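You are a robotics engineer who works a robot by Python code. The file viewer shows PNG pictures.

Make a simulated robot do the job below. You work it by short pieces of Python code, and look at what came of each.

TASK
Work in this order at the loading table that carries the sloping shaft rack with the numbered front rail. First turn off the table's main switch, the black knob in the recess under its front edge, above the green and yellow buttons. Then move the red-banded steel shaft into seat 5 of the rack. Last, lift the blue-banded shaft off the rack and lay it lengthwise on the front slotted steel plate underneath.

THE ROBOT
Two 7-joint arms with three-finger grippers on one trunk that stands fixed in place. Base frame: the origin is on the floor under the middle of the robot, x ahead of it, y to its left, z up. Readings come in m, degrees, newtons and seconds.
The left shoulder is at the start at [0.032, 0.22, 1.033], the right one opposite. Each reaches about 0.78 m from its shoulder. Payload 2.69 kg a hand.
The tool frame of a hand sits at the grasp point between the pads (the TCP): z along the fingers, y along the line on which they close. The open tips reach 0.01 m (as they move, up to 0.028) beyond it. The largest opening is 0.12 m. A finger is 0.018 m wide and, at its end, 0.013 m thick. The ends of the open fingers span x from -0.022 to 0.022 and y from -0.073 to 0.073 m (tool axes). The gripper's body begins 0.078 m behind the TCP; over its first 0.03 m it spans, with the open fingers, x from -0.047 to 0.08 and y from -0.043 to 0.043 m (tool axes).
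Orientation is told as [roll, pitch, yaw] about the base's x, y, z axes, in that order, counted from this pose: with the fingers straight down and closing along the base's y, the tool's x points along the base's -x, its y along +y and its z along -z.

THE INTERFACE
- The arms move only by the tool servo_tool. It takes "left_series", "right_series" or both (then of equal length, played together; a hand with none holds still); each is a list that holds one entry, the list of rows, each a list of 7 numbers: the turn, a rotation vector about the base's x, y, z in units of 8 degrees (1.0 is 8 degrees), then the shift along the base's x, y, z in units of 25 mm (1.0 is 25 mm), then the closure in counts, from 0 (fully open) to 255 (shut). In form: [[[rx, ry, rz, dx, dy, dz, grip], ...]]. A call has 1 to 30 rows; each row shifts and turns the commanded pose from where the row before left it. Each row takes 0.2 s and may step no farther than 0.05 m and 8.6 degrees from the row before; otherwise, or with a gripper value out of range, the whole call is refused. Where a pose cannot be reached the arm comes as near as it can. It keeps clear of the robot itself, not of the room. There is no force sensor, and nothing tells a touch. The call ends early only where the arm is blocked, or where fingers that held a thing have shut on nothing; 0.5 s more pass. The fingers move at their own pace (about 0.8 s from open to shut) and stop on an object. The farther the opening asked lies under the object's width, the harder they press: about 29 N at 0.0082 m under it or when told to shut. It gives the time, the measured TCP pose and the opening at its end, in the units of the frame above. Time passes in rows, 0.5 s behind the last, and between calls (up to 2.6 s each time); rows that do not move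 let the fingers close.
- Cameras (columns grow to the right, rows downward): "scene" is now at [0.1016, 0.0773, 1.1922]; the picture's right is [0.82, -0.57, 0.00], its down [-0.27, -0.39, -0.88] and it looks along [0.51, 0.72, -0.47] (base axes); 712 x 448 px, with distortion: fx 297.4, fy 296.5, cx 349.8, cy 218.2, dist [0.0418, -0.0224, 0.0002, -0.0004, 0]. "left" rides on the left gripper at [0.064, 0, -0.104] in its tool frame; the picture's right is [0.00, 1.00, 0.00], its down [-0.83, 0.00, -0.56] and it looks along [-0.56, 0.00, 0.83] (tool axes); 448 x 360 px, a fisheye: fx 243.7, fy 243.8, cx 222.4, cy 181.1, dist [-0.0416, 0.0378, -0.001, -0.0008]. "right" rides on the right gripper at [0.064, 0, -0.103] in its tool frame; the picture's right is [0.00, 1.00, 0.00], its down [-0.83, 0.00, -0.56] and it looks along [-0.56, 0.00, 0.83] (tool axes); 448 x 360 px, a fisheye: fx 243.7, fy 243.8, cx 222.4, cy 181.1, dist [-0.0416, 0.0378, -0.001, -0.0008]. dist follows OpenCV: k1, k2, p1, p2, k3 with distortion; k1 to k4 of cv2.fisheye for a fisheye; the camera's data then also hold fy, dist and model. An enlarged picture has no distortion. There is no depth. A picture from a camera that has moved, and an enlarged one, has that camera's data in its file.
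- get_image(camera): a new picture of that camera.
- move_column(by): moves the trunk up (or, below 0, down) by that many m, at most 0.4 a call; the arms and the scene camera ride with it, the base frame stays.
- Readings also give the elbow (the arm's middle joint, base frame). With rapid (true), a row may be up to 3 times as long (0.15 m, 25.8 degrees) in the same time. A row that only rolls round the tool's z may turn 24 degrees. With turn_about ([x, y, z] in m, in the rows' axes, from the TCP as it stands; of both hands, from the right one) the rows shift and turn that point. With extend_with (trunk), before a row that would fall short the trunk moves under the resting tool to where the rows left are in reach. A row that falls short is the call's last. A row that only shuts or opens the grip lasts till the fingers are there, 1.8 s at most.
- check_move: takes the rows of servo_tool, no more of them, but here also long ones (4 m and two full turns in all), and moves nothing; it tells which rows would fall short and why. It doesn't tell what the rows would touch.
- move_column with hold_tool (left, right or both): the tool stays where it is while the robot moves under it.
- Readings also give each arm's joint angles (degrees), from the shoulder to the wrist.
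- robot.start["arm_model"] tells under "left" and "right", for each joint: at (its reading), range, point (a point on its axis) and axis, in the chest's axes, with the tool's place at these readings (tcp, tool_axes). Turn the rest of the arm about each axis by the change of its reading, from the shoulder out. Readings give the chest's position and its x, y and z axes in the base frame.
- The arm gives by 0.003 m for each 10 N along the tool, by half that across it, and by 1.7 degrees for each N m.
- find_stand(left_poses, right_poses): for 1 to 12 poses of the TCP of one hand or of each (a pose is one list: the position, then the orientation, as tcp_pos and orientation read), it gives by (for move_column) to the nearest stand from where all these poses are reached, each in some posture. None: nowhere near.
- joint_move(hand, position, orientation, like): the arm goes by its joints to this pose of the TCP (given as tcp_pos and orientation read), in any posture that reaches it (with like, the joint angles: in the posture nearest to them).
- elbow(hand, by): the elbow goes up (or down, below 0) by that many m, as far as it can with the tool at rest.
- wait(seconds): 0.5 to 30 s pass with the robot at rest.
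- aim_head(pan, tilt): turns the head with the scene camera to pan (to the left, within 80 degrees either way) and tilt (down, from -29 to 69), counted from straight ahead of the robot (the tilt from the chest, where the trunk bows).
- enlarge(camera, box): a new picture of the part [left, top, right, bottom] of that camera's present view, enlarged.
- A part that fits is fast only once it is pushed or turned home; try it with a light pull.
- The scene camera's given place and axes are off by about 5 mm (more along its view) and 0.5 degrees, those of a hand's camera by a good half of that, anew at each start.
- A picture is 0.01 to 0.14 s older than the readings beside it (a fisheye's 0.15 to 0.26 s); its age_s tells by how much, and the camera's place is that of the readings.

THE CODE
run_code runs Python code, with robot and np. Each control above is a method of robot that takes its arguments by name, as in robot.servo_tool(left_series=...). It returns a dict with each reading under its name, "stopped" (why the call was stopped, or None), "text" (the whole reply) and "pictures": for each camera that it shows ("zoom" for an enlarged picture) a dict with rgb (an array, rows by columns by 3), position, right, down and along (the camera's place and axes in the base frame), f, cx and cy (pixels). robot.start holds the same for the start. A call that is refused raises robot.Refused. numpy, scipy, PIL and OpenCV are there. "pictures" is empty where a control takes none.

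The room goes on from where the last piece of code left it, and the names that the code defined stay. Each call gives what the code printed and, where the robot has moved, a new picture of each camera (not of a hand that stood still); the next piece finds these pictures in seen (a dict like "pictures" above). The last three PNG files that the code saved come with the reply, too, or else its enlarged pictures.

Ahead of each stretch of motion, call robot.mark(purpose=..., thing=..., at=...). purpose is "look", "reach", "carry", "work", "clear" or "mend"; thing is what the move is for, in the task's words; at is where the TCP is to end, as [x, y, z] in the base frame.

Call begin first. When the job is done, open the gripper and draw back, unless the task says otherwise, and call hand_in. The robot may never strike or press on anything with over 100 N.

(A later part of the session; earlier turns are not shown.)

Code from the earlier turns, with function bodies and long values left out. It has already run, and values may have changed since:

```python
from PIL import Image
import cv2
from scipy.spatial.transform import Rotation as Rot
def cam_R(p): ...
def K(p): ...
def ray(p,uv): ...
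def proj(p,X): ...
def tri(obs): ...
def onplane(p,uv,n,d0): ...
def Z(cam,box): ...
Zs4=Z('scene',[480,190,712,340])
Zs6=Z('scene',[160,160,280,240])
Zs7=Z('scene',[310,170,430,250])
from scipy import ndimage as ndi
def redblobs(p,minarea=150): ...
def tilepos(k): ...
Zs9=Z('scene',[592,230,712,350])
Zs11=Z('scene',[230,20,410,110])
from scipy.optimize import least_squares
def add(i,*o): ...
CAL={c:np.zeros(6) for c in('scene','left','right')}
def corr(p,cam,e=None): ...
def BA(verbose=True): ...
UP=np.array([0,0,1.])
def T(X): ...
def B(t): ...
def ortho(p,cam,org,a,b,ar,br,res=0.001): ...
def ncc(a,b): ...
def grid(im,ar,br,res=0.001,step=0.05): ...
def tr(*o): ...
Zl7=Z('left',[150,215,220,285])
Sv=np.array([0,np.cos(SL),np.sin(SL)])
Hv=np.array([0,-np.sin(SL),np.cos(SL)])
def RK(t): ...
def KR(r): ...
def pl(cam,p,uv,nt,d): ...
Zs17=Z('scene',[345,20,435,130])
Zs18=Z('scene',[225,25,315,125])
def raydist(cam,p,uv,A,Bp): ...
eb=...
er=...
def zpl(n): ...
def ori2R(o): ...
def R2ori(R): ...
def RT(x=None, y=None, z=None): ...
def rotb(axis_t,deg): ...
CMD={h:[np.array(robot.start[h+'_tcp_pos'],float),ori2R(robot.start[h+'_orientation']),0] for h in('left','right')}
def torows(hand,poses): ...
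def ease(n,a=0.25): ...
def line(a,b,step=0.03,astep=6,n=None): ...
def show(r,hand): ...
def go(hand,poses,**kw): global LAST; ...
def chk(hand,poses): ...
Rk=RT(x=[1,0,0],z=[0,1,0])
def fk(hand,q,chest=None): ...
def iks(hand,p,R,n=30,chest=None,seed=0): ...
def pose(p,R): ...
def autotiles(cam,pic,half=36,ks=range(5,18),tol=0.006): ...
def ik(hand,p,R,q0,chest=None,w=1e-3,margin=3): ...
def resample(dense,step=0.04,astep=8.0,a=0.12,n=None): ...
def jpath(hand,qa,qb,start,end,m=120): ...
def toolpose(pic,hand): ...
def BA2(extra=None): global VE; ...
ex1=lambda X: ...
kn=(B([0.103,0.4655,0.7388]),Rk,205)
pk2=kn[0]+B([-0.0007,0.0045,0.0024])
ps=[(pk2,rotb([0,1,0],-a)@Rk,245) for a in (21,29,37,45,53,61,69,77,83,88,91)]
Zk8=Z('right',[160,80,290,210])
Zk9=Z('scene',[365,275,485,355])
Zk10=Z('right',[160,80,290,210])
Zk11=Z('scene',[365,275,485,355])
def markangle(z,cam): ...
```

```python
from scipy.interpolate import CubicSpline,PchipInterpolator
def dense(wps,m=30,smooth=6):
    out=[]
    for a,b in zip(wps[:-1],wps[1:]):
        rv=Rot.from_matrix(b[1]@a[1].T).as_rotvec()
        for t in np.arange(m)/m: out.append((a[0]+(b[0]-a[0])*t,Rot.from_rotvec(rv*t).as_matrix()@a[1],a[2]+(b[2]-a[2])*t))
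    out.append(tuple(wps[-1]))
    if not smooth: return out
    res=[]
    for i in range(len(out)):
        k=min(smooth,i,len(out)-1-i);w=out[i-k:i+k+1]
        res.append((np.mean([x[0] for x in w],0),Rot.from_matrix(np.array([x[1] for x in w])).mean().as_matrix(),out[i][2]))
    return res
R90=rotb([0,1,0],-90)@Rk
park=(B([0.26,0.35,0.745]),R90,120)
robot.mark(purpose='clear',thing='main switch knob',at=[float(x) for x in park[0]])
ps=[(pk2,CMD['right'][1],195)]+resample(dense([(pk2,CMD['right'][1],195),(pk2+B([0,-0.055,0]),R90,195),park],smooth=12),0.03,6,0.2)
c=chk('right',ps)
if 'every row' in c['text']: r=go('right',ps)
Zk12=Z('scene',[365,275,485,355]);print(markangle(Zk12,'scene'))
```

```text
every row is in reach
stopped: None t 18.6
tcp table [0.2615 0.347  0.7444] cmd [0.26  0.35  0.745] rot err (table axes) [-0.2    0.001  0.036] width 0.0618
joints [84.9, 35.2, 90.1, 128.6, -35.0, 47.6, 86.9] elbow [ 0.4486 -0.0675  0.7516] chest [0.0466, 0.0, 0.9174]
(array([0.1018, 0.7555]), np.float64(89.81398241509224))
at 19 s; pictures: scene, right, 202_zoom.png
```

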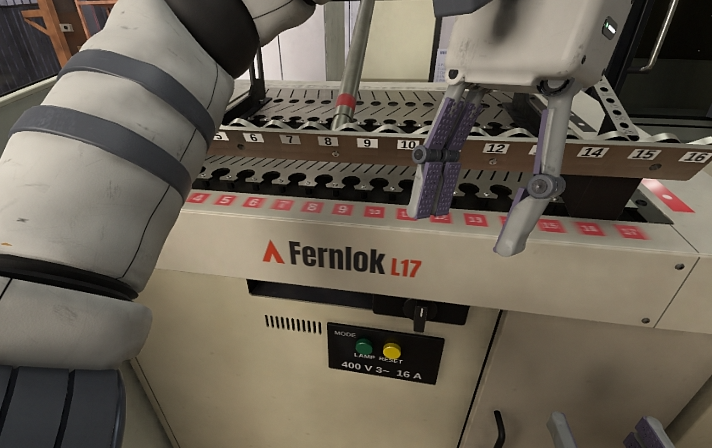

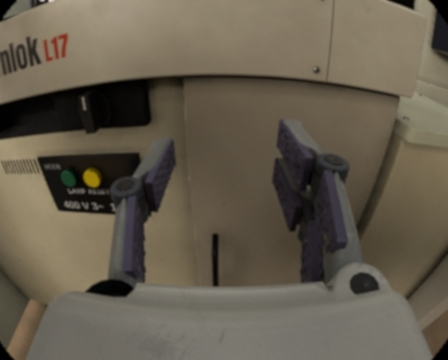

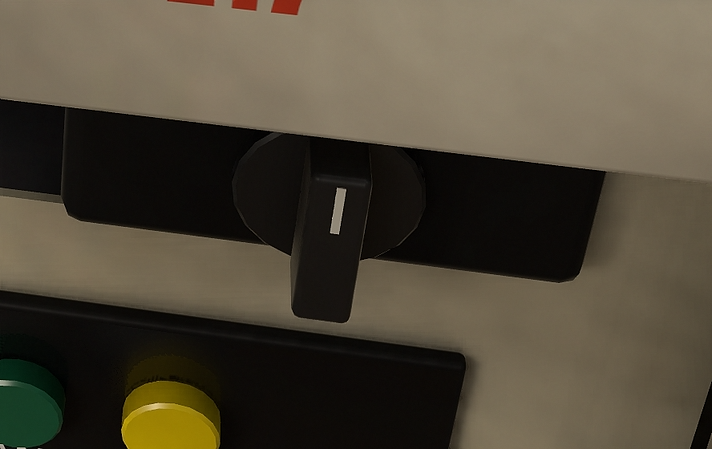

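```python
Zc1=Z('scene',[290,130,410,215]);Zc2=Z('scene',[545,120,712,240]);Zc3=Z('scene',[180,110,300,210])
```

```text
at 19 s; pictures: 204_zoom.png, 205_zoom.png, 206_zoom.png
```

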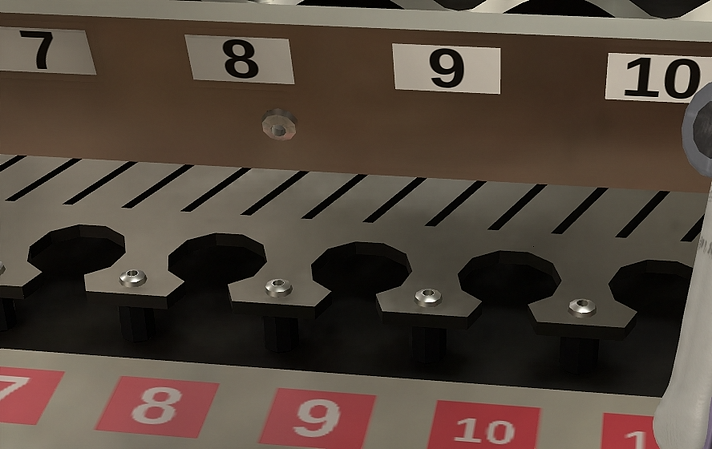

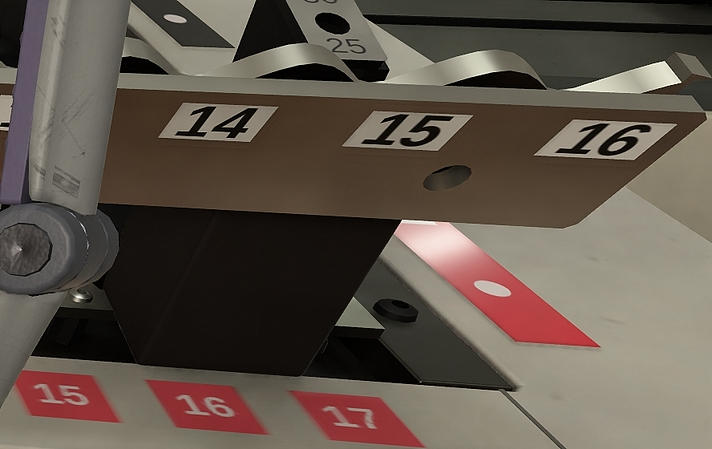

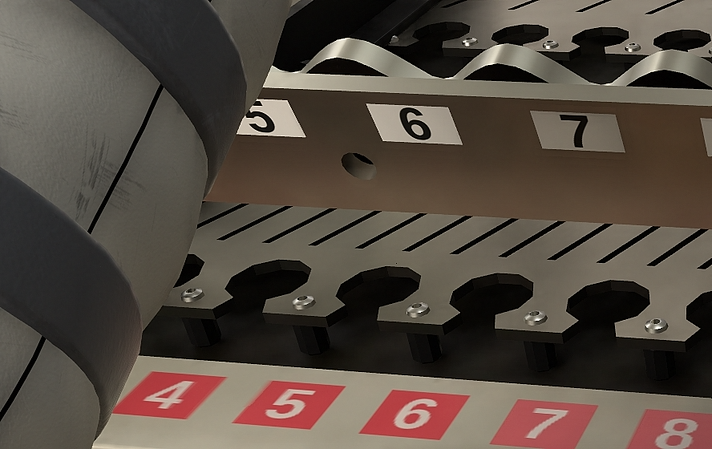

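```python
def chest_at(z):
    th=np.arccos(1-(1.0938-z)/1.146);c,s_=np.cos(th),np.sin(th)
    return np.array([0.0134+0.1475*(s_-0.308),0,z]),np.array([[c,0,-s_],[0,1,0],[s_,0,c]])
for q4 in (2,10,20,30,40):
    pts=fk('left',[90,30,0,q4,0,0,0])[2];print(q4,round(np.linalg.norm(pts[5]-pts[1]),4),end='; ')
print()
def grasp(c_t,ax_t,roll,skew,depth):
    # c: point on the shaft's axis; depth: distance of the axis beyond the TCP
    ax=np.array(ax_t,float);ax/=np.linalg.norm(ax);dn=-(UP-ax*ax[2]);dn/=np.linalg.norm(dn)
    R=rotb(ax,roll)@RT(x=-ax,z=dn)
    R=R@Rot.from_euler('y',-skew,degrees=True).as_matrix()
    return B(c_t)-R[:,2]*depth,R
rA=KR([-0.017,0.9045,0.629]);rB=KR([-0.024,1.365,0.6557]);rax=(rB-rA)/np.linalg.norm(rB-rA);rC=rA+rax*0.266
bC=KR([-0.2852,1.156,0.6557]);tC=KR([-0.1535,1.158,0.6557])
for z in (1.0,1.038,1.06,1.079):
    ch=chest_at(z);sh=fk('left',[90,30,0,0,0,0,0],ch)[2][1];print('chest',z,T(sh))
    for nm,c,ax,sk in(('red',rC,rax,0),('red',rC,rax,15),('seat5',tC,Sv,15),('blue',bC,Sv,0),('blue up',bC+0.05*Hv,Sv,0)):
        out=[]
        for roll in(-30,-15,0,15,30,45):
            p,R=grasp(c,ax,roll,sk,0.016 if 'blue' in nm else 0.008);out.append(round(np.linalg.norm(p-0.2205*R[:,2]-sh),3))
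        print('  ',nm,sk,np.array(out))
p,R=grasp(bC,Sv,30,10,0);print(T(R.T))
for roll in (15,25,35,45):
    print(roll,[robot.find_stand(left_poses=[pose(*grasp(bC+d*Hv,Sv,roll,0,0.016))])['text'] for d in (0,0.05)])
for sk in (0,10,15,20):
    print(sk,[robot.find_stand(left_poses=[pose(*grasp(rC+d*Hv,rax,ro,sk,0.008))])['text'] for d in (0,0.05) for ro in (0,-20)])
```

```text
2 0.5609; 10 0.5628; 20 0.5614; 30 0.5556; 40 0.5457; 
chest 1.0 [-0.1235  0.1877  0.9921]
   red 0 [0.541 0.545 0.554 0.569 0.587 0.607]
   red 15 [0.482 0.486 0.496 0.511 0.531 0.552]
   seat5 15 [0.504 0.494 0.488 0.487 0.49  0.498]
   blue 0 [0.61  0.589 0.57  0.554 0.544 0.539]
   blue up 0 [0.617 0.598 0.58  0.564 0.552 0.543]
chest 1.038 [-0.1322  0.179   1.0318]
   red 0 [0.529 0.532 0.542 0.558 0.579 0.602]
   red 15 [0.47  0.474 0.484 0.502 0.524 0.549]
   seat5 15 [0.489 0.478 0.473 0.473 0.479 0.491]
   blue 0 [0.594 0.572 0.552 0.538 0.53  0.528]
   blue up 0 [0.598 0.578 0.56  0.544 0.534 0.529]
chest 1.06 [-0.139   0.1723  1.0552]
   red 0 [0.525 0.527 0.538 0.555 0.578 0.603]
   red 15 [0.467 0.47  0.481 0.5   0.524 0.551]
   seat5 15 [0.483 0.472 0.467 0.468 0.476 0.49 ]
   blue 0 [0.586 0.563 0.544 0.531 0.524 0.525]
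   blue up 0 [0.588 0.568 0.549 0.535 0.526 0.524]
chest 1.079 [-0.1472  0.1641  1.0758]
   red 0 [0.524 0.527 0.538 0.556 0.58  0.608]
   red 15 [0.467 0.47  0.482 0.502 0.527 0.556]
   seat5 15 [0.48  0.469 0.464 0.467 0.477 0.493]
   blue 0 [0.581 0.558 0.539 0.527 0.522 0.526]
   blue up 0 [0.582 0.56  0.542 0.529 0.522 0.522]
[[-0.0868 -0.8092 -0.5811]
 [-0.866  -0.227   0.4455]
 [-0.4924  0.5419 -0.6811]]
15 ['by: None', 'by: None']
25 ['by: None', 'by: None']
35 ['by: 0.1', 'by: None']
45 ['by: 0.1', 'by: None']
0 ['by: None', 'by: None', 'by: None', 'by: None']
10 ['by: 0.1', 'by: 0.1', 'by: 0.1', 'by: 0.1']
15 ['by: 0.1', 'by: 0.1', 'by: 0.1', 'by: 0.1']
20 ['by: 0.1', 'by: 0.1', 'by: 0.1', 'by: 0.1']
at 19 s; pictures: scene
```

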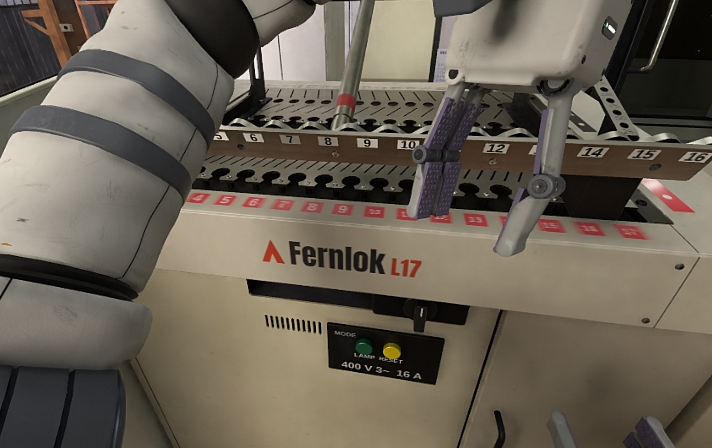

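```python
robot.mark(purpose='reach',thing='red-banded steel shaft',at=[float(x) for x in B(rC)])
r=robot.move_column(by=0.155);LAST=r;print(r['text'])
for h in('left','right'): print(h,T(r[h+'_tcp_pos']))
```

```text
time: 21.1
left_tcp_pos: [0.3594, 0.1994, 1.114]
left_orientation: [0.0, 11.1, 0.1]
left_width: 0.0594
left_joint angles: [161.2, 22.1, 38.0, 77.7, -28.1, -100.3, 29.0]
left_elbow: [0.1568, 0.3136, 1.3045]
right_tcp_pos: [0.4315, 0.0629, 0.8974]
right_orientation: [32.8, 89.8, -102.3]
right_width: 0.0618
right_joint angles: [72.8, 33.1, 83.0, 116.9, -38.5, 43.1, 101.8]
right_elbow: [0.2393, -0.3559, 0.9525]
trunk travel left (down, up): [-0.432, 0.006]
chest position: [-0.0111, -0.0001, 1.0726]
chest axes: [[0.987, 0.0, -0.161], [0.0, 1.0, 0.0], [0.161, 0.0, 0.987]]
head pan, tilt: [55.1, 28.0]
left [0.1143 0.3948 1.114 ]
right [0.2616 0.3488 0.8974]
at 21 s; pictures: scene, right, left
```

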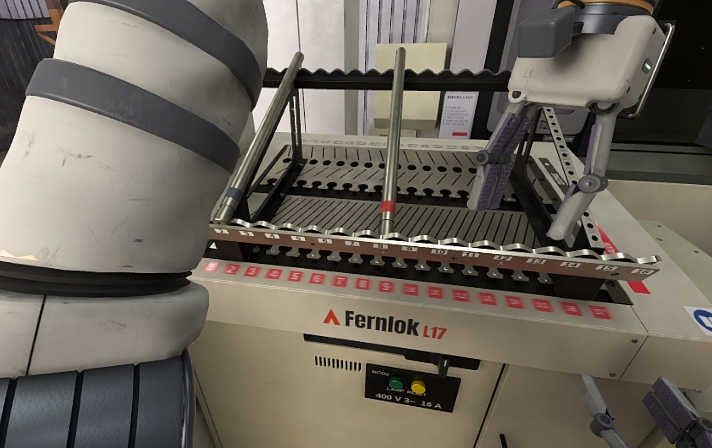

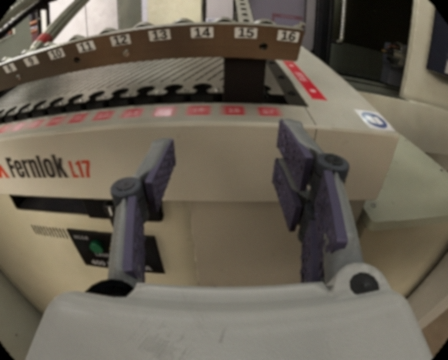

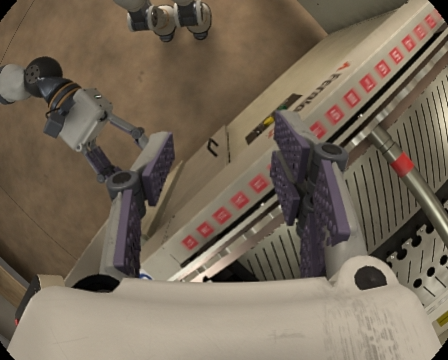

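```python
P3=dict(seen)
Zd1=Z('scene',[280,40,410,110]);Zd2=Z('scene',[195,175,305,245]);Zd3=Z('right',[0,0,120,110])
```

```text
at 21 s; pictures: 234_zoom.png, 235_zoom.png, 236_zoom.png
```

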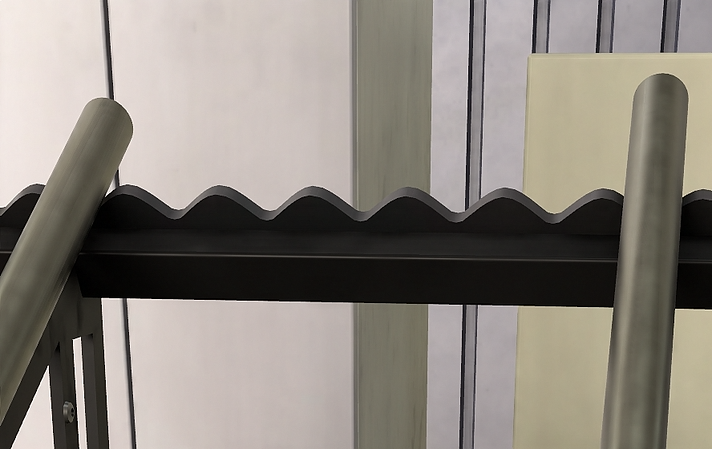

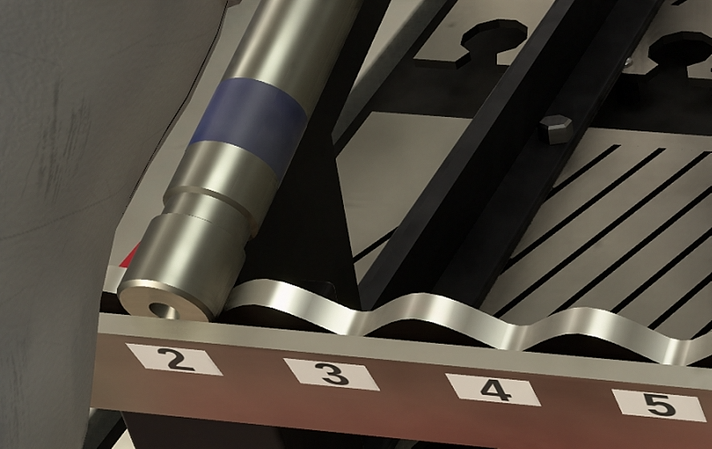

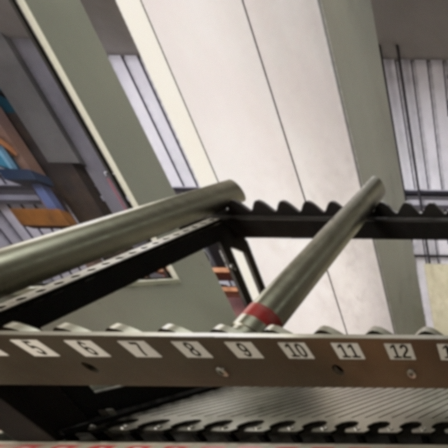

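```python
Zd4=Z('scene',[330,185,440,255]);Zd5=Z('left',[345,105,448,235]);Zd6=Z('right',[180,0,320,130])
```

```text
at 21 s; pictures: 237_zoom.png, 238_zoom.png, 239_zoom.png
```

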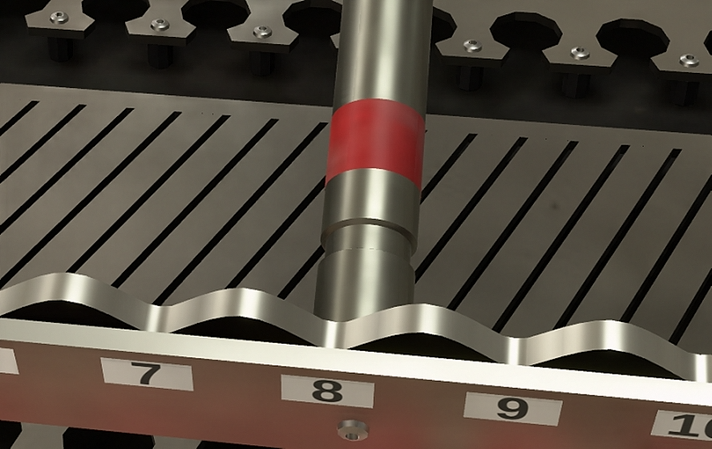

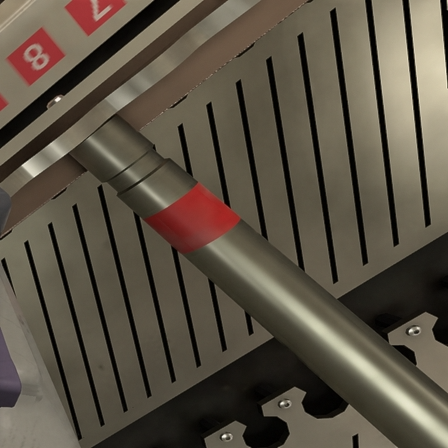

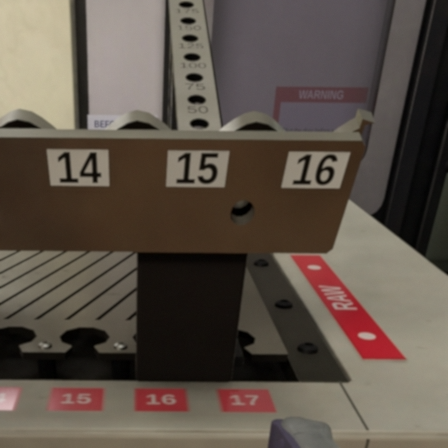

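```python
for k,uv in {25:(199,124),50:(197,100),75:(194,77),100:(192,57),125:(190,38),150:(188,21)}.items(): add(f'h{k}',('right',Zd6,uv))
for k,uv in {15:(76,399),16:(161,399.5),17:(246,400)}.items(): add(f't{k}',('right',Zd6,uv))
add('t8',('left',Zd5,(35,56)))
add('rscrew8',('scene',Zd4,(352,431)),('scene',Zc1,(279,127)),('right',Zd3,(221,372)))
add('rscrew12',('right',Zd3,(411,375)))
add('L5',('scene',Zs6,(652,359)),('scene',Zd2,(659,405)),('right',Zd3,(35,348)))
add('L7',('scene',Zs7,(143,332)),('scene',Zd4,(147,374)),('right',Zd3,(138,349)),('scene',Zc3,(577,131)))
add('L8',('scene',Zs7,(312,347)),('scene',Zd4,(328,391)),('right',Zd3,(191,350)),('scene',Zc1,(240,59)))
add('L9',('scene',Zs7,(488,362)),('scene',Zd4,(512,409)),('right',Zd3,(244,350)),('scene',Zc1,(447,68)))
add('L14',('scene',Zs4,(270,180)),('scene',Zc2,(218,122)),('right',Zd6,(78,168)))
add('L15',('scene',Zs4,(383,190)),('scene',Zc2,(407,131)),('right',Zd6,(197,169)))
add('L16',('scene',Zs4,(501,201)),('scene',Zc2,(604,140)),('right',Zd6,(315,170)))
add('bv5',('scene',Zs11,(410,192)),('scene',Zd1,(360,221)))
yaw2,PT=BA2(ex1)
def corr(p,cam,e=None):
    if e is None: e=CAL[cam]+VE.get((cam,)+tuple(np.round(p['position'],4)),0)
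    R=cam_R(p);R2=R@Rot.from_rotvec(e[:3]).as_matrix()
    q=dict(p);q['position']=p['position']+R@e[3:];q['right'],q['down'],q['along']=R2.T
    return q
yaw=yaw2;N=np.array([np.cos(yaw),np.sin(yaw),0]);U=np.array([N[1],-N[0],0]);TM=np.stack([U,N,UP])
for k in('L5','L7','L8','L9','L15','h25','h425','t8','bv5'): print(k,T(PT[k]),RK(T(PT[k])))
eb2=eb+[('scene',Zd2,x) for x in[(119,283),(163,196),(190,142),(222,84),(261,0),(220,315),(282,182),(310,120),(364,0)]]+[('scene',Zd1,x) for x in[(0,277),(85,108),(133,135),(0,432)]]+[('right',Zd3,x) for x in[(0,249),(222,181),(0,296),(120,248)]]
er2=er[:20]+[('scene',Zd4,x) for x in[(316,275),(326,182),(333,113),(343,0),(415,285),(422,190),(427,118),(433,0)]]+[('scene',Zd1,x) for x in[(601,449),(633,100),(665,449),(689,105)]]+[('left',Zd5,x) for x in[(117,114),(200,184),(240,219),(448,392),(72,155),(146,218),(186,253),(418,448)]]+[('right',Zd3,x) for x in[(252,303),(371,178),(280,324),(385,192)]]
sb=least_squares(lambda x:[raydist(*e,[x[3],0.9,x[0]],[x[4],1.365,x[1]])-x[2] for e in eb2],[0.655,0.655,0.012,-0.285,-0.285],x_scale=.001)
print('blue',sb.x,np.round(sb.fun*1000,1))
sr=least_squares(lambda x:[raydist(*e,[x[3],0.9,x[0]],[x[4],1.365,x[1]])-x[2] for e in er2],[0.63,0.655,0.012,-0.02,-0.025],x_scale=.001)
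print('red',sr.x,np.round(sr.fun*1000,1))
def axpt(x,s_): t=(s_-0.9)/0.465;return KR([x[3]+(x[4]-x[3])*t,s_,x[0]+(x[1]-x[0])*t])
def circle(c,ax,r,n=48):
    ax=ax/np.linalg.norm(ax);a=np.cross(ax,[0.3,0.1,1]);a/=np.linalg.norm(a);b=np.cross(ax,a);t=np.linspace(0,2*np.pi,n)
    return c+r*(np.outer(np.cos(t),a)+np.outer(np.sin(t),b))
def end_s(x,cam,p,toprow):
    ax=axpt(x,1.4)-axpt(x,1.0);ss=np.arange(1.38,1.5,0.001)
    return ss[np.argmin([abs(proj(corr(p,cam),B(circle(axpt(x,s_),ax,x[2])))[:,1].min()-toprow) for s_ in ss])]
print('blue end',end_s(sb.x,'scene',Zs18,39),end_s(sb.x,'scene',Zd1,97),end_s(sb.x,'right',Zd3,180))
print('red end',end_s(sr.x,'scene',Zs17,33),end_s(sr.x,'scene',Zd1,73),end_s(sr.x,'right',Zd3,176))
print('blue end rightmost',[ (s_,proj(corr(Zd3,'right'),B(circle(axpt(sb.x,s_),Sv,sb.x[2])))[:,0].max().round()) for s_ in (1.41,1.42,1.43)],'obs 245')
print('rail top back',RK(tr(('scene',Zs9,(465,76)),('left',Zl7,(89,196)))[0]),'blue foot',RK(pl('scene',Zd2,(163,311),[1,0,0],sb.x[3])))
```

```text
scene [-0.1007  0.3679 -0.0303] [ 0.0042 -0.0003  0.0125]
left [-0.1329 -0.006  -0.0741] [-0.0016  0.0026  0.0018]
right [ 0.1492  0.013  -0.2432] [-0.0022 -0.     -0.0036]
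yaw 45.19162690210889
rms 0.4872978169012769 []
L5 [-0.1538  0.4978  0.9716] [-0.1538  0.8847  0.6397]
L7 [-0.066   0.4962  0.9725] [-0.066   0.8836  0.6412]
L8 [-0.0224  0.4965  0.9723] [-0.0224  0.8838  0.6409]
L9 [0.0213 0.4966 0.9724] [0.0213 0.8839 0.6409]
L15 [0.2834 0.497  0.9721] [0.2834 0.8841 0.6406]
h25 [0.288  0.5471 0.9893] [0.288  0.9366 0.6331]
h425 [0.288  0.8631 1.1497] [0.288  1.291  0.6326]
t8 [-0.0491  0.5098  0.8825] [-0.0491  0.8549  0.5549]
bv5 [-0.1548  0.9369  1.1885] [-0.1548  1.3743  0.6336]
blue [ 0.6533  0.6525  0.0123 -0.2838 -0.2844] [ 0.   0.2  0.3  0.4  0.1  0.1 -0.3 -0.1 -0.5 -0.3 -0.4  0.4  0.3  0.2
 -1.1  0.4  0.2  0.2 -0.5  0.1  0.2  0.5  0.4  0.3  0.  -0.3  0.4  1.2
 -1.1 -0.4 -0.1 -0.8]
red [ 0.626   0.6532  0.0121 -0.0157 -0.0222] [ 0.4  0.5  0.4  0.6  0.9  0.3  0.5  0.3 -0.2 -0.3  0.4  0.3  0.7  0.4
 -0.5 -0.1 -0.1 -1.   0.3 -0.4  0.7  0.4  0.3  0.5  0.4  0.7  0.8  0.4
 -0.1  0.2  0.2  1.2 -0.6 -0.7 -1.  -0.5  0.9  0.1  0.  -2.7 -1.  -1.3
 -1.4 -0.9]
blue end 1.4229999999999952 1.423999999999995 1.4119999999999964
red end 1.4359999999999937 1.4369999999999936 1.4309999999999943
blue end rightmost [(1.41, np.float64(241.0)), (1.42, np.float64(244.0)), (1.43, np.float64(247.0))] obs 245
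rail top back [0.3407 0.8899 0.6501] blue foot [-0.2838  0.8902  0.654 ]
at 21 s; pictures: none, as the robot has not moved
```

```python
def sync(hand,pic=None):
    p=np.array(LAST[hand+'_tcp_pos'],float);R=ori2R(LAST[hand+'_orientation'])
    if pic is not None:
        p2,R2=toolpose(pic,hand);p=(p+p2)/2;R=Rot.from_matrix(np.array([R,R2])).mean().as_matrix()
    CMD[hand]=[p,R,CMD[hand][2]]
sync('left',P3['left']);sync('right',P3['right'])
rC=axpt(sr.x,1.171);rax=axpt(sr.x,1.4)-axpt(sr.x,1.0);rax/=np.linalg.norm(rax)
SK=12;DR=0.004
gR=grasp(rC,rax,0,SK,DR);preR=(gR[0]-0.065*gR[1][:,2],gR[1],130)
tC=KR([-0.1535,1.160,0.6533]);tR=grasp(tC,Sv,0,SK,DR)
app=line(CMD['left'],preR,0.028,6);print(len(app))
c=chk('left',app+[(*gR,130),(gR[0]+B(Hv*0.065),gR[1],255),(tR[0]+B(Hv*0.04),tR[1],255),(*tR,255),(tR[0]-0.06*tR[1][:,2],tR[1],130)])
if 'every row' in c['text']:
    robot.mark(purpose='reach',thing='red-banded steel shaft',at=[float(x) for x in gR[0]])
    r=go('left',app)
```

```text
13
every row is in reach
stopped: None t 24.1
tcp table [-0.0189  0.7034  1.1585] cmd [-0.0187  0.7055  1.1545] rot err (table axes) [0.1497 0.0763 0.157 ] width 0.0594
joints [167.9, 40.2, 20.3, 72.3, -77.4, -68.5, 54.5] elbow [-0.1992  0.3657  1.2741] chest [-0.0131, 0.0, 1.074]
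at 24 s; pictures: scene, right, left
```

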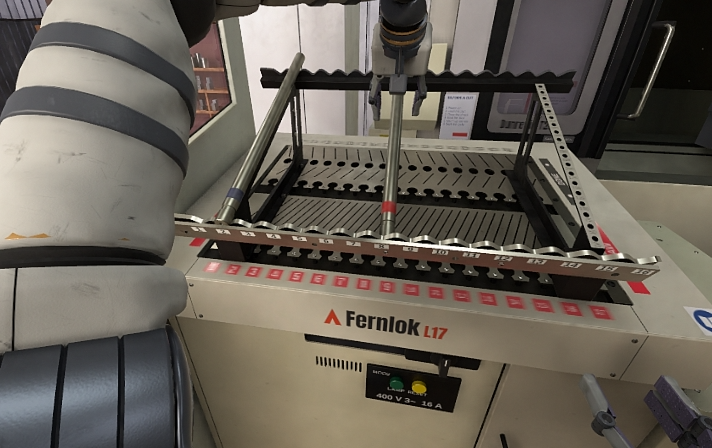

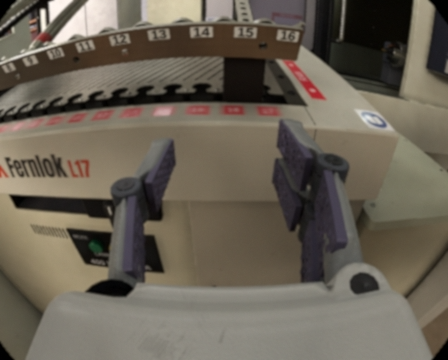

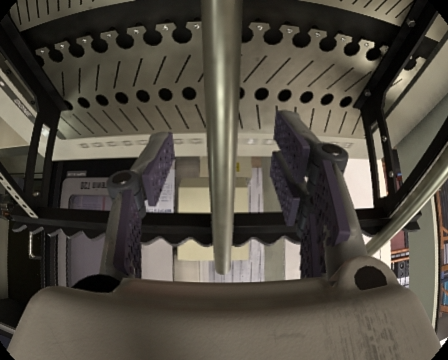

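```python
P4=dict(seen);sync('left',P4['left']);print(T(CMD['left'][0]),T(toolpose(P4['left'],'left')[0]))
def draw(p,cam,polys,name,col=(0,255,0)):
    im=np.ascontiguousarray(p['rgb']).copy();q=corr(p,cam)
    for P in polys:
        X=B(np.array(P));ok=(X-q['position'])@q['along']>0.02
        if ok.sum()<2: continue
        uv=np.clip(proj(q,X[ok]),-5000,5000)
        cv2.polylines(im,[np.round(uv*16).astype(np.int32)],False,col,1,cv2.LINE_AA,4)
    Image.fromarray(im).save(name)
def seg(a,b,n=30): return np.linspace(a,b,n)
Ze1=Z('left',[160,185,290,295]);Ze2=Z('left',[320,140,448,270]);Ze3=Z('left',[120,0,330,210])
polys=[circle(axpt(sr.x,s_),rax,0.0122) for s_ in(1.12,1.171,1.25,1.436)]+[circle(axpt(sb.x,s_),Sv,0.0122) for s_ in(1.25,1.3,1.423)]+[seg(KR([-0.35,1.37,0.637]),KR([0.35,1.37,0.637]))]
for i,z in enumerate((Ze1,Ze2,Ze3)): draw(z,'left',polys,f'd{i}.png')
```

```text
[-0.0188  0.7038  1.1578] [-0.0186  0.7043  1.1571]
at 24 s; pictures: d0.png, d1.png, d2.png
```

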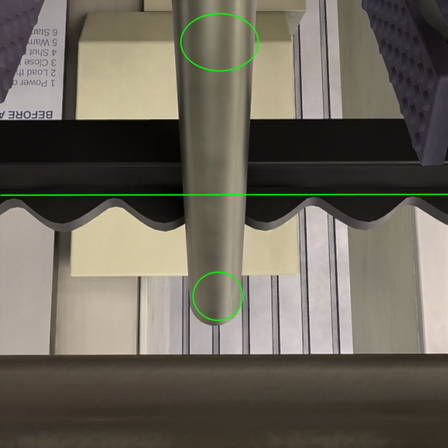

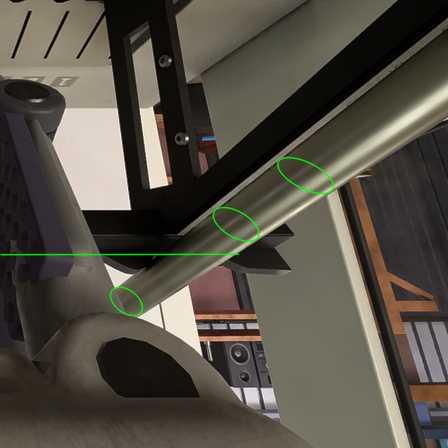

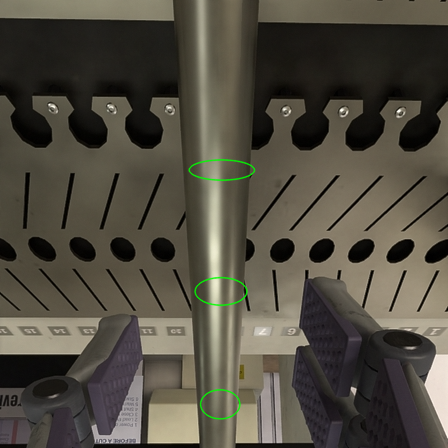

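```python
rC=axpt(sr.x,1.172);gR=grasp(rC,rax,0,SK,DR)
r=go('left',line(CMD['left'],(*gR,160),n=6)+[(*gR,255)])
gi=robot.get_image(camera='left')['pictures']['left'];Image.fromarray(gi['rgb']).save('d0.png')
if 0.019<r['left_width']<0.027:
    robot.mark(purpose='carry',thing='red-banded steel shaft',at=[float(x) for x in tR[0]])
    upR=(gR[0]+B(Hv*0.05+Sv*0.003),tR[1],255)
    r=go('left',resample(dense([tuple(CMD['left']),(gR[0]+B(Hv*0.012+Sv*0.004),gR[1],255),upR]),0.01,2,0.25))
    Zf1=Z('scene',[330,160,440,255]);Image.fromarray(Zf1['rgb']).save('d1.png');Zf2=Z('right',[0,0,120,110]);Image.fromarray(Zf2['rgb']).save('d2.png')
```

```text
stopped: None t 26.7
tcp table [-0.0192  0.7522  1.1056] cmd [-0.0195  0.7501  1.107 ] rot err (table axes) [ 0.1522 -0.0713  0.0221] width 0.024
joints [158.0, 41.7, 19.6, 65.7, -77.4, -60.4, 52.2] elbow [-0.184   0.3915  1.2476] chest [-0.0128, -0.0003, 1.074]
stopped: None t 29.3
tcp table [-0.0188  0.7314  1.1516] cmd [-0.0195  0.7301  1.1529] rot err (table axes) [ 0.1008 -0.2326  0.2194] width 0.024
joints [159.7, 39.8, 24.3, 59.4, -72.6, -70.0, 44.8] elbow [-0.18    0.3819  1.2585] chest [-0.0119, 0.0011, 1.0738]
at 29 s; pictures: scene, right, left, d0.png, d1.png, d2.png
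```

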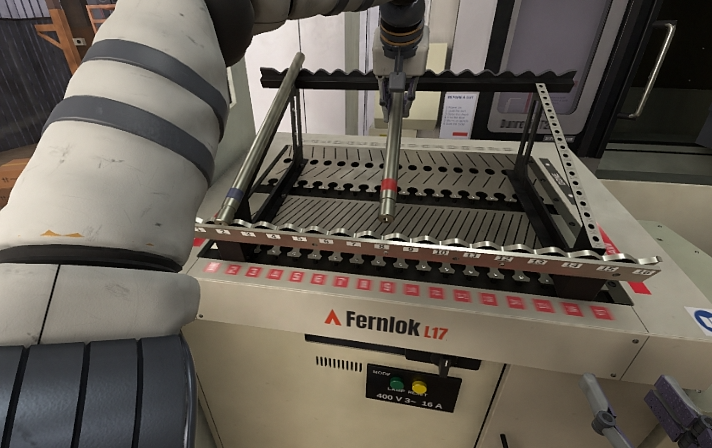

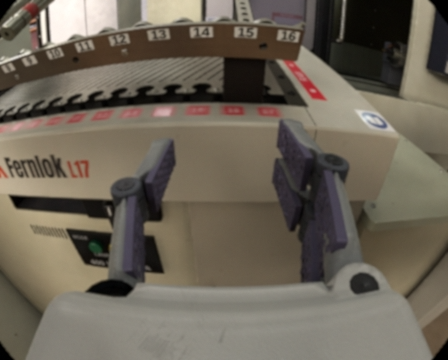

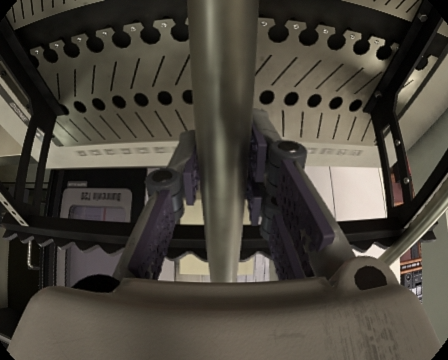

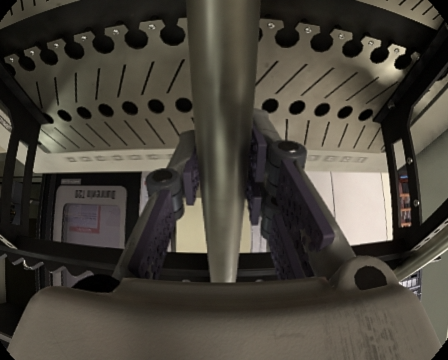

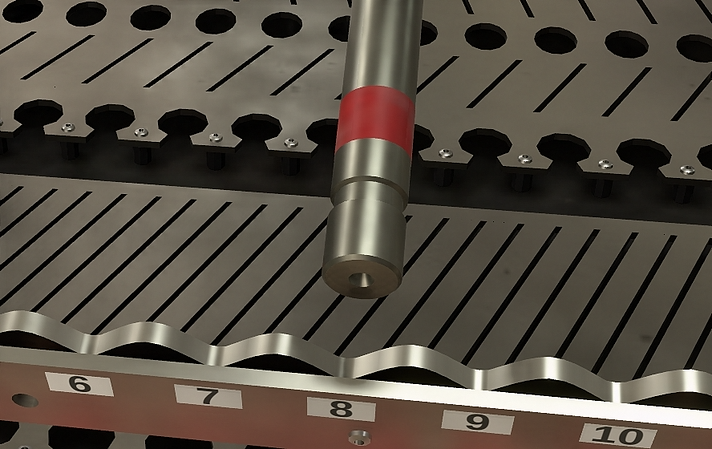

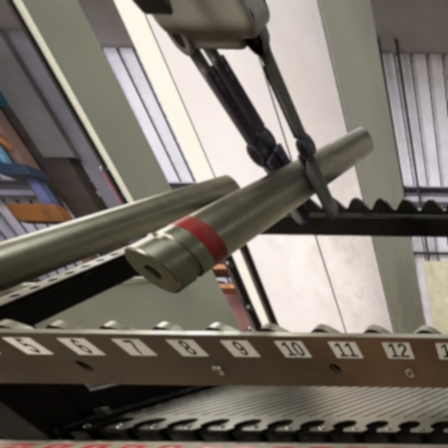

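```python
def fixview(cam,p,refs):
    # refs: list of (point id or base xyz, uv[, picture]); small pose error of this one view
    def f(e):
        r=[]
        for ref in refs:
            pp=ref[2] if len(ref)>2 else p
            X=PT[ref[0]] if isinstance(ref[0],str) else ref[0]
            r+=list((proj(corr(pp,cam,CAL[cam]+e),X)-ref[1])/1.0)
        return np.r_[r,e[:3]/np.radians(0.12),e[3:]/0.001]
    s_=least_squares(f,np.zeros(6),x_scale=0.001);VE[(cam,)+tuple(np.round(p['position'],4))]=s_.x
    print('view',cam,np.degrees(s_.x[:3]),s_.x[3:],'res',np.abs(s_.fun[:-6]).max().round(1))
fixview('scene',Zf1,[('L7',(208,396)),('L8',(341,409)),('L9',(479,423)),('rscrew8',(360,438))])
fixview('right',Zf2,[('L5',(29,346)),('L7',(133,347.5)),('L8',(187,348)),('L9',(240,348.5)),('rscrew12',(409,374))])
foot,res=tr(('scene',Zf1,(361,280)),('right',Zf2,(153,272)));print('foot',RK(foot),res)
e3=[('scene',Zf1,x) for x in[(323,262),(335,150),(341,97),(351,0),(404,268),(413,152),(416,100),(423,0)]]+[('right',Zf2,x) for x in[(183,217),(353,128),(228,256),(373,152),(183,290)]]
s3=least_squares(lambda x:np.r_[[raydist(*e,[x[2],0.9,x[0]],[x[3],1.365,x[1]])-0.01235 for e in e3],x[0]-RK(foot)[2],x[2]-foot[0]],[0.69,0.69,-0.02,-0.02],x_scale=.001);print(s3.x,np.round(s3.fun*1000,1))
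print('tcp',RK(T(LAST['left_tcp_pos'])))
```

```text
view scene [-0.0044 -0.0132 -0.0377] [-0.     -0.      0.0004] res 1.0
view right [-0.0125  0.1014  0.0033] [ 0.0005 -0.0001  0.0005] res 0.6
foot [-0.0189  0.9091  0.6793] [0.0004 0.0004]
[ 0.6792  0.6984 -0.0189 -0.0214] [ 0.2  0.3  0.3  0.6  0.4  0.5  0.2  0.   0.4  1.1  0.1  1.1  0.5 -0.1
  0. ]
tcp [-0.0188  1.1745  0.6941]
at 29 s; pictures: none, as the robot has not moved
```

```python
def align(a,b):
    a=a/np.linalg.norm(a);b=b/np.linalg.norm(b);c=np.cross(a,b)
    return Rot.from_rotvec(c/max(np.linalg.norm(c),1e-12)*np.arctan2(np.linalg.norm(c),a@b)).as_matrix()
ax_now=KR([s3.x[3]-s3.x[2],0.465,s3.x[1]-s3.x[0]]);Q=align(B(ax_now),B(Sv))
def tcp_for(foot_target): return B(foot_target)+Q@(CMD['left'][0]-B(foot))
Rn_=Q@CMD['left'][1]
w1=(tcp_for(KR([-0.05,0.903,0.692])),Rn_,255);w2=(tcp_for(KR([-0.1535,0.894,0.690])),Rn_,255);w3=(tcp_for(KR([-0.1535,0.894,0.666])),Rn_,255)
ps=resample(dense([tuple(CMD['left']),w1,w2,w3],smooth=10),0.018,2,0.3);print(len(ps))
c=chk('left',ps)
if 'every row' in c['text']:
    r=go('left',ps)
    Zg1=Z('scene',[250,185,360,255]);Zg2=Z('right',[0,0,90,100]);Zg3=Z('left',[150,190,300,295])
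```

```text
13
every row is in reach
stopped: None t 33.1
tcp table [-0.1536  0.7303  1.1218] cmd [-0.1526  0.7281  1.1247] rot err (table axes) [ 0.0645 -0.2934  0.0632] width 0.024
joints [163.4, 69.2, 49.5, 69.7, -101.5, -87.3, 35.5] elbow [-0.2861  0.3977  1.1762] chest [-0.0115, 0.0014, 1.0734]
at 33 s; pictures: scene, right, left, 254_zoom.png, 255_zoom.png, 256_zoom.png
```

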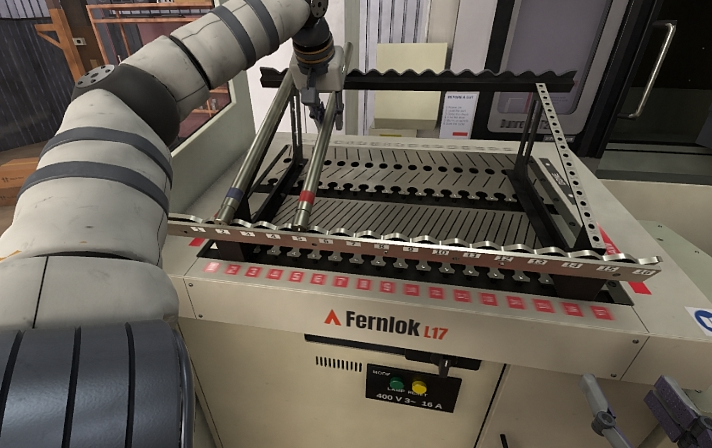

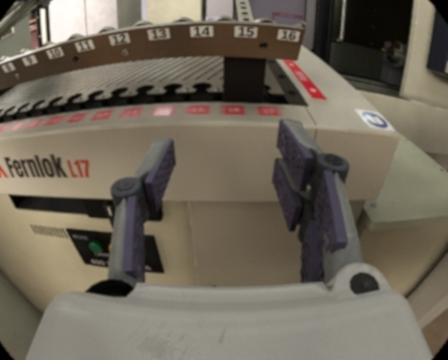

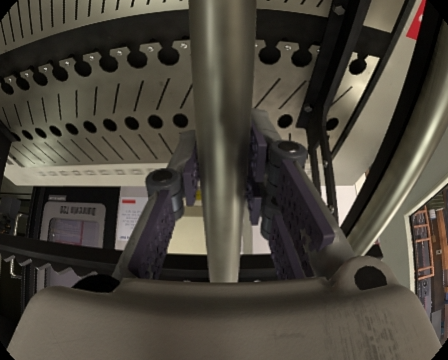

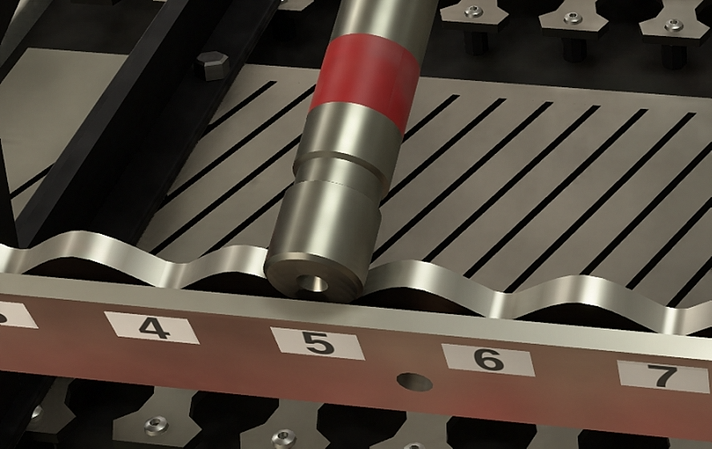

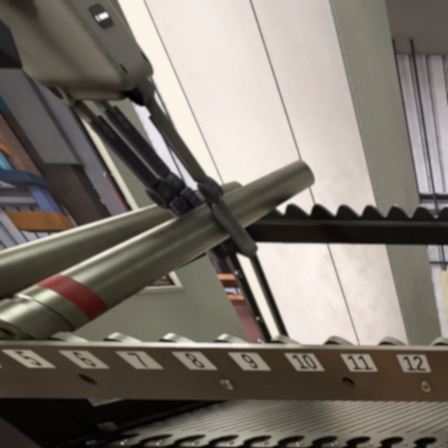

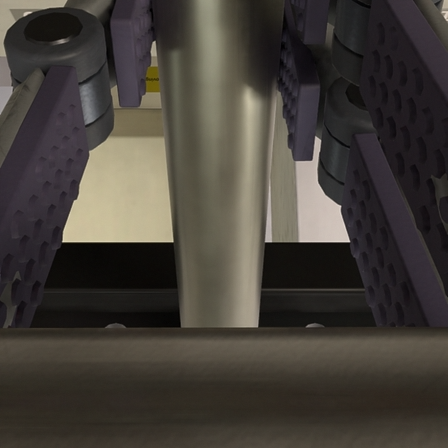

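```python
fixview('scene',Zg1,[('L5',(318,343)),('L7',(664,377))])
fixview('right',Zg2,[('L5',(28,358)),('L7',(139,360)),('L8',(194,361)),('L9',(249,361.5)),('rscrew12',(426,388))])
Zg4=Z('scene',[290,30,400,100])
e4=[('scene',Zg1,x) for x in[(265,259),(295,165),(309,112),(330,42),(341,0),(368,275),(404,136),(420,70),(439,0)]]+[('right',Zg2,x) for x in[(0,299),(55,274),(297,160),(92,321),(314,184),(160,285)]]
s4=least_squares(lambda x:[raydist(*e,[x[2],0.9,x[0]],[x[3],1.365,x[1]])-0.01245 for e in e4],[0.66,0.67,-0.153,-0.153],x_scale=.001);print(s4.x,np.round(s4.fun*1000,1))
print('foot',RK(pl('scene',Zg1,(312,284),Hv,s4.x[0])),RK(pl('scene',Zg1,(312,284),[1,0,0],s4.x[2])),'tcp',RK(T(LAST['left_tcp_pos'])))
```

```text
view scene [-0.0014 -0.0153 -0.0052] [-0.0001 -0.     -0.0001] res 0.1
view right [-0.0481  0.2245 -0.0284] [0.0008 0.     0.0013] res 1.4
[ 0.6528  0.6712 -0.1548 -0.1557] [ 0.3 -0.3  0.1  0.   0.4  0.2  0.2 -0.1  0.1  1.1  0.8  0.2 -0.1 -0.3
  2.6]
foot [-0.1548  0.8937  0.6528] [-0.1548  0.8938  0.6527] tcp [-0.1536  1.16    0.668 ]
at 33 s; pictures: 258_zoom.png
```

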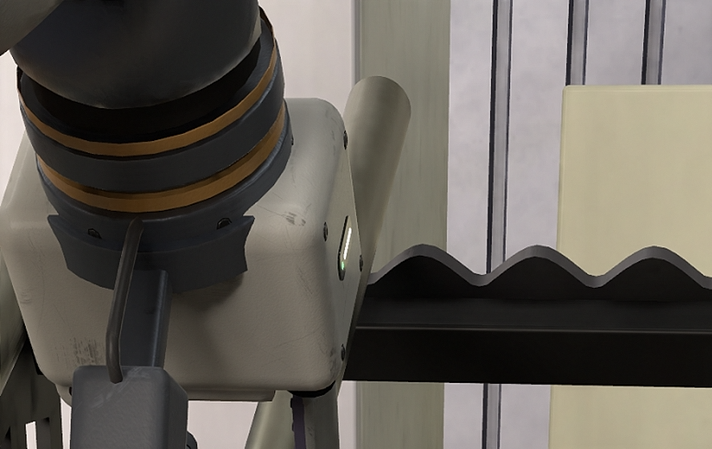

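```python
gi2=seen['left']
ax_now=KR([s4.x[3]-s4.x[2],0.465,s4.x[1]-s4.x[0]]);Q=align(B(ax_now),B(Sv));foot=KR([-0.1548,0.8937,0.6528])
w=(tcp_for(KR([-0.154,0.8912,0.6505])),Q@CMD['left'][1],255)
r=go('left',line(CMD['left'],w,n=5))
Zg5=Z('scene',[200,180,340,260]);Zg6=Z('right',[0,0,90,100]);Zg7=Z('scene',[290,30,400,100])
def shaft_in_tool(pic,rows=(5,25,45,65,85,100,225,235,245)):
    im=pic['rgb'].astype(float);out=[]
    return im
a=np.hstack([cv2.resize(x['rgb'][0:290,160:290],None,fx=3,fy=3,interpolation=cv2.INTER_CUBIC) for x in (gi,gi2,robot.get_image(camera='left')['pictures']['left'])])
Image.fromarray(a).save('d0.png');Image.fromarray(Zg5['rgb']).save('d1.png');Image.fromarray(np.hstack([Zg6['rgb'],Zg7['rgb'][:448]])).save('d2.png')
```

```text
stopped: None t 34.2
tcp table [-0.1528  0.7325  1.1103] cmd [-0.1513  0.7322  1.1123] rot err (table axes) [ 0.0412 -0.1727  0.2926] width 0.024
joints [158.0, 69.1, 54.5, 67.1, -101.6, -88.4, 34.1] elbow [-0.2799  0.4024  1.1684] chest [-0.0115, 0.0011, 1.0734]
at 34 s; pictures: scene, left, d0.png, d1.png, d2.png
```

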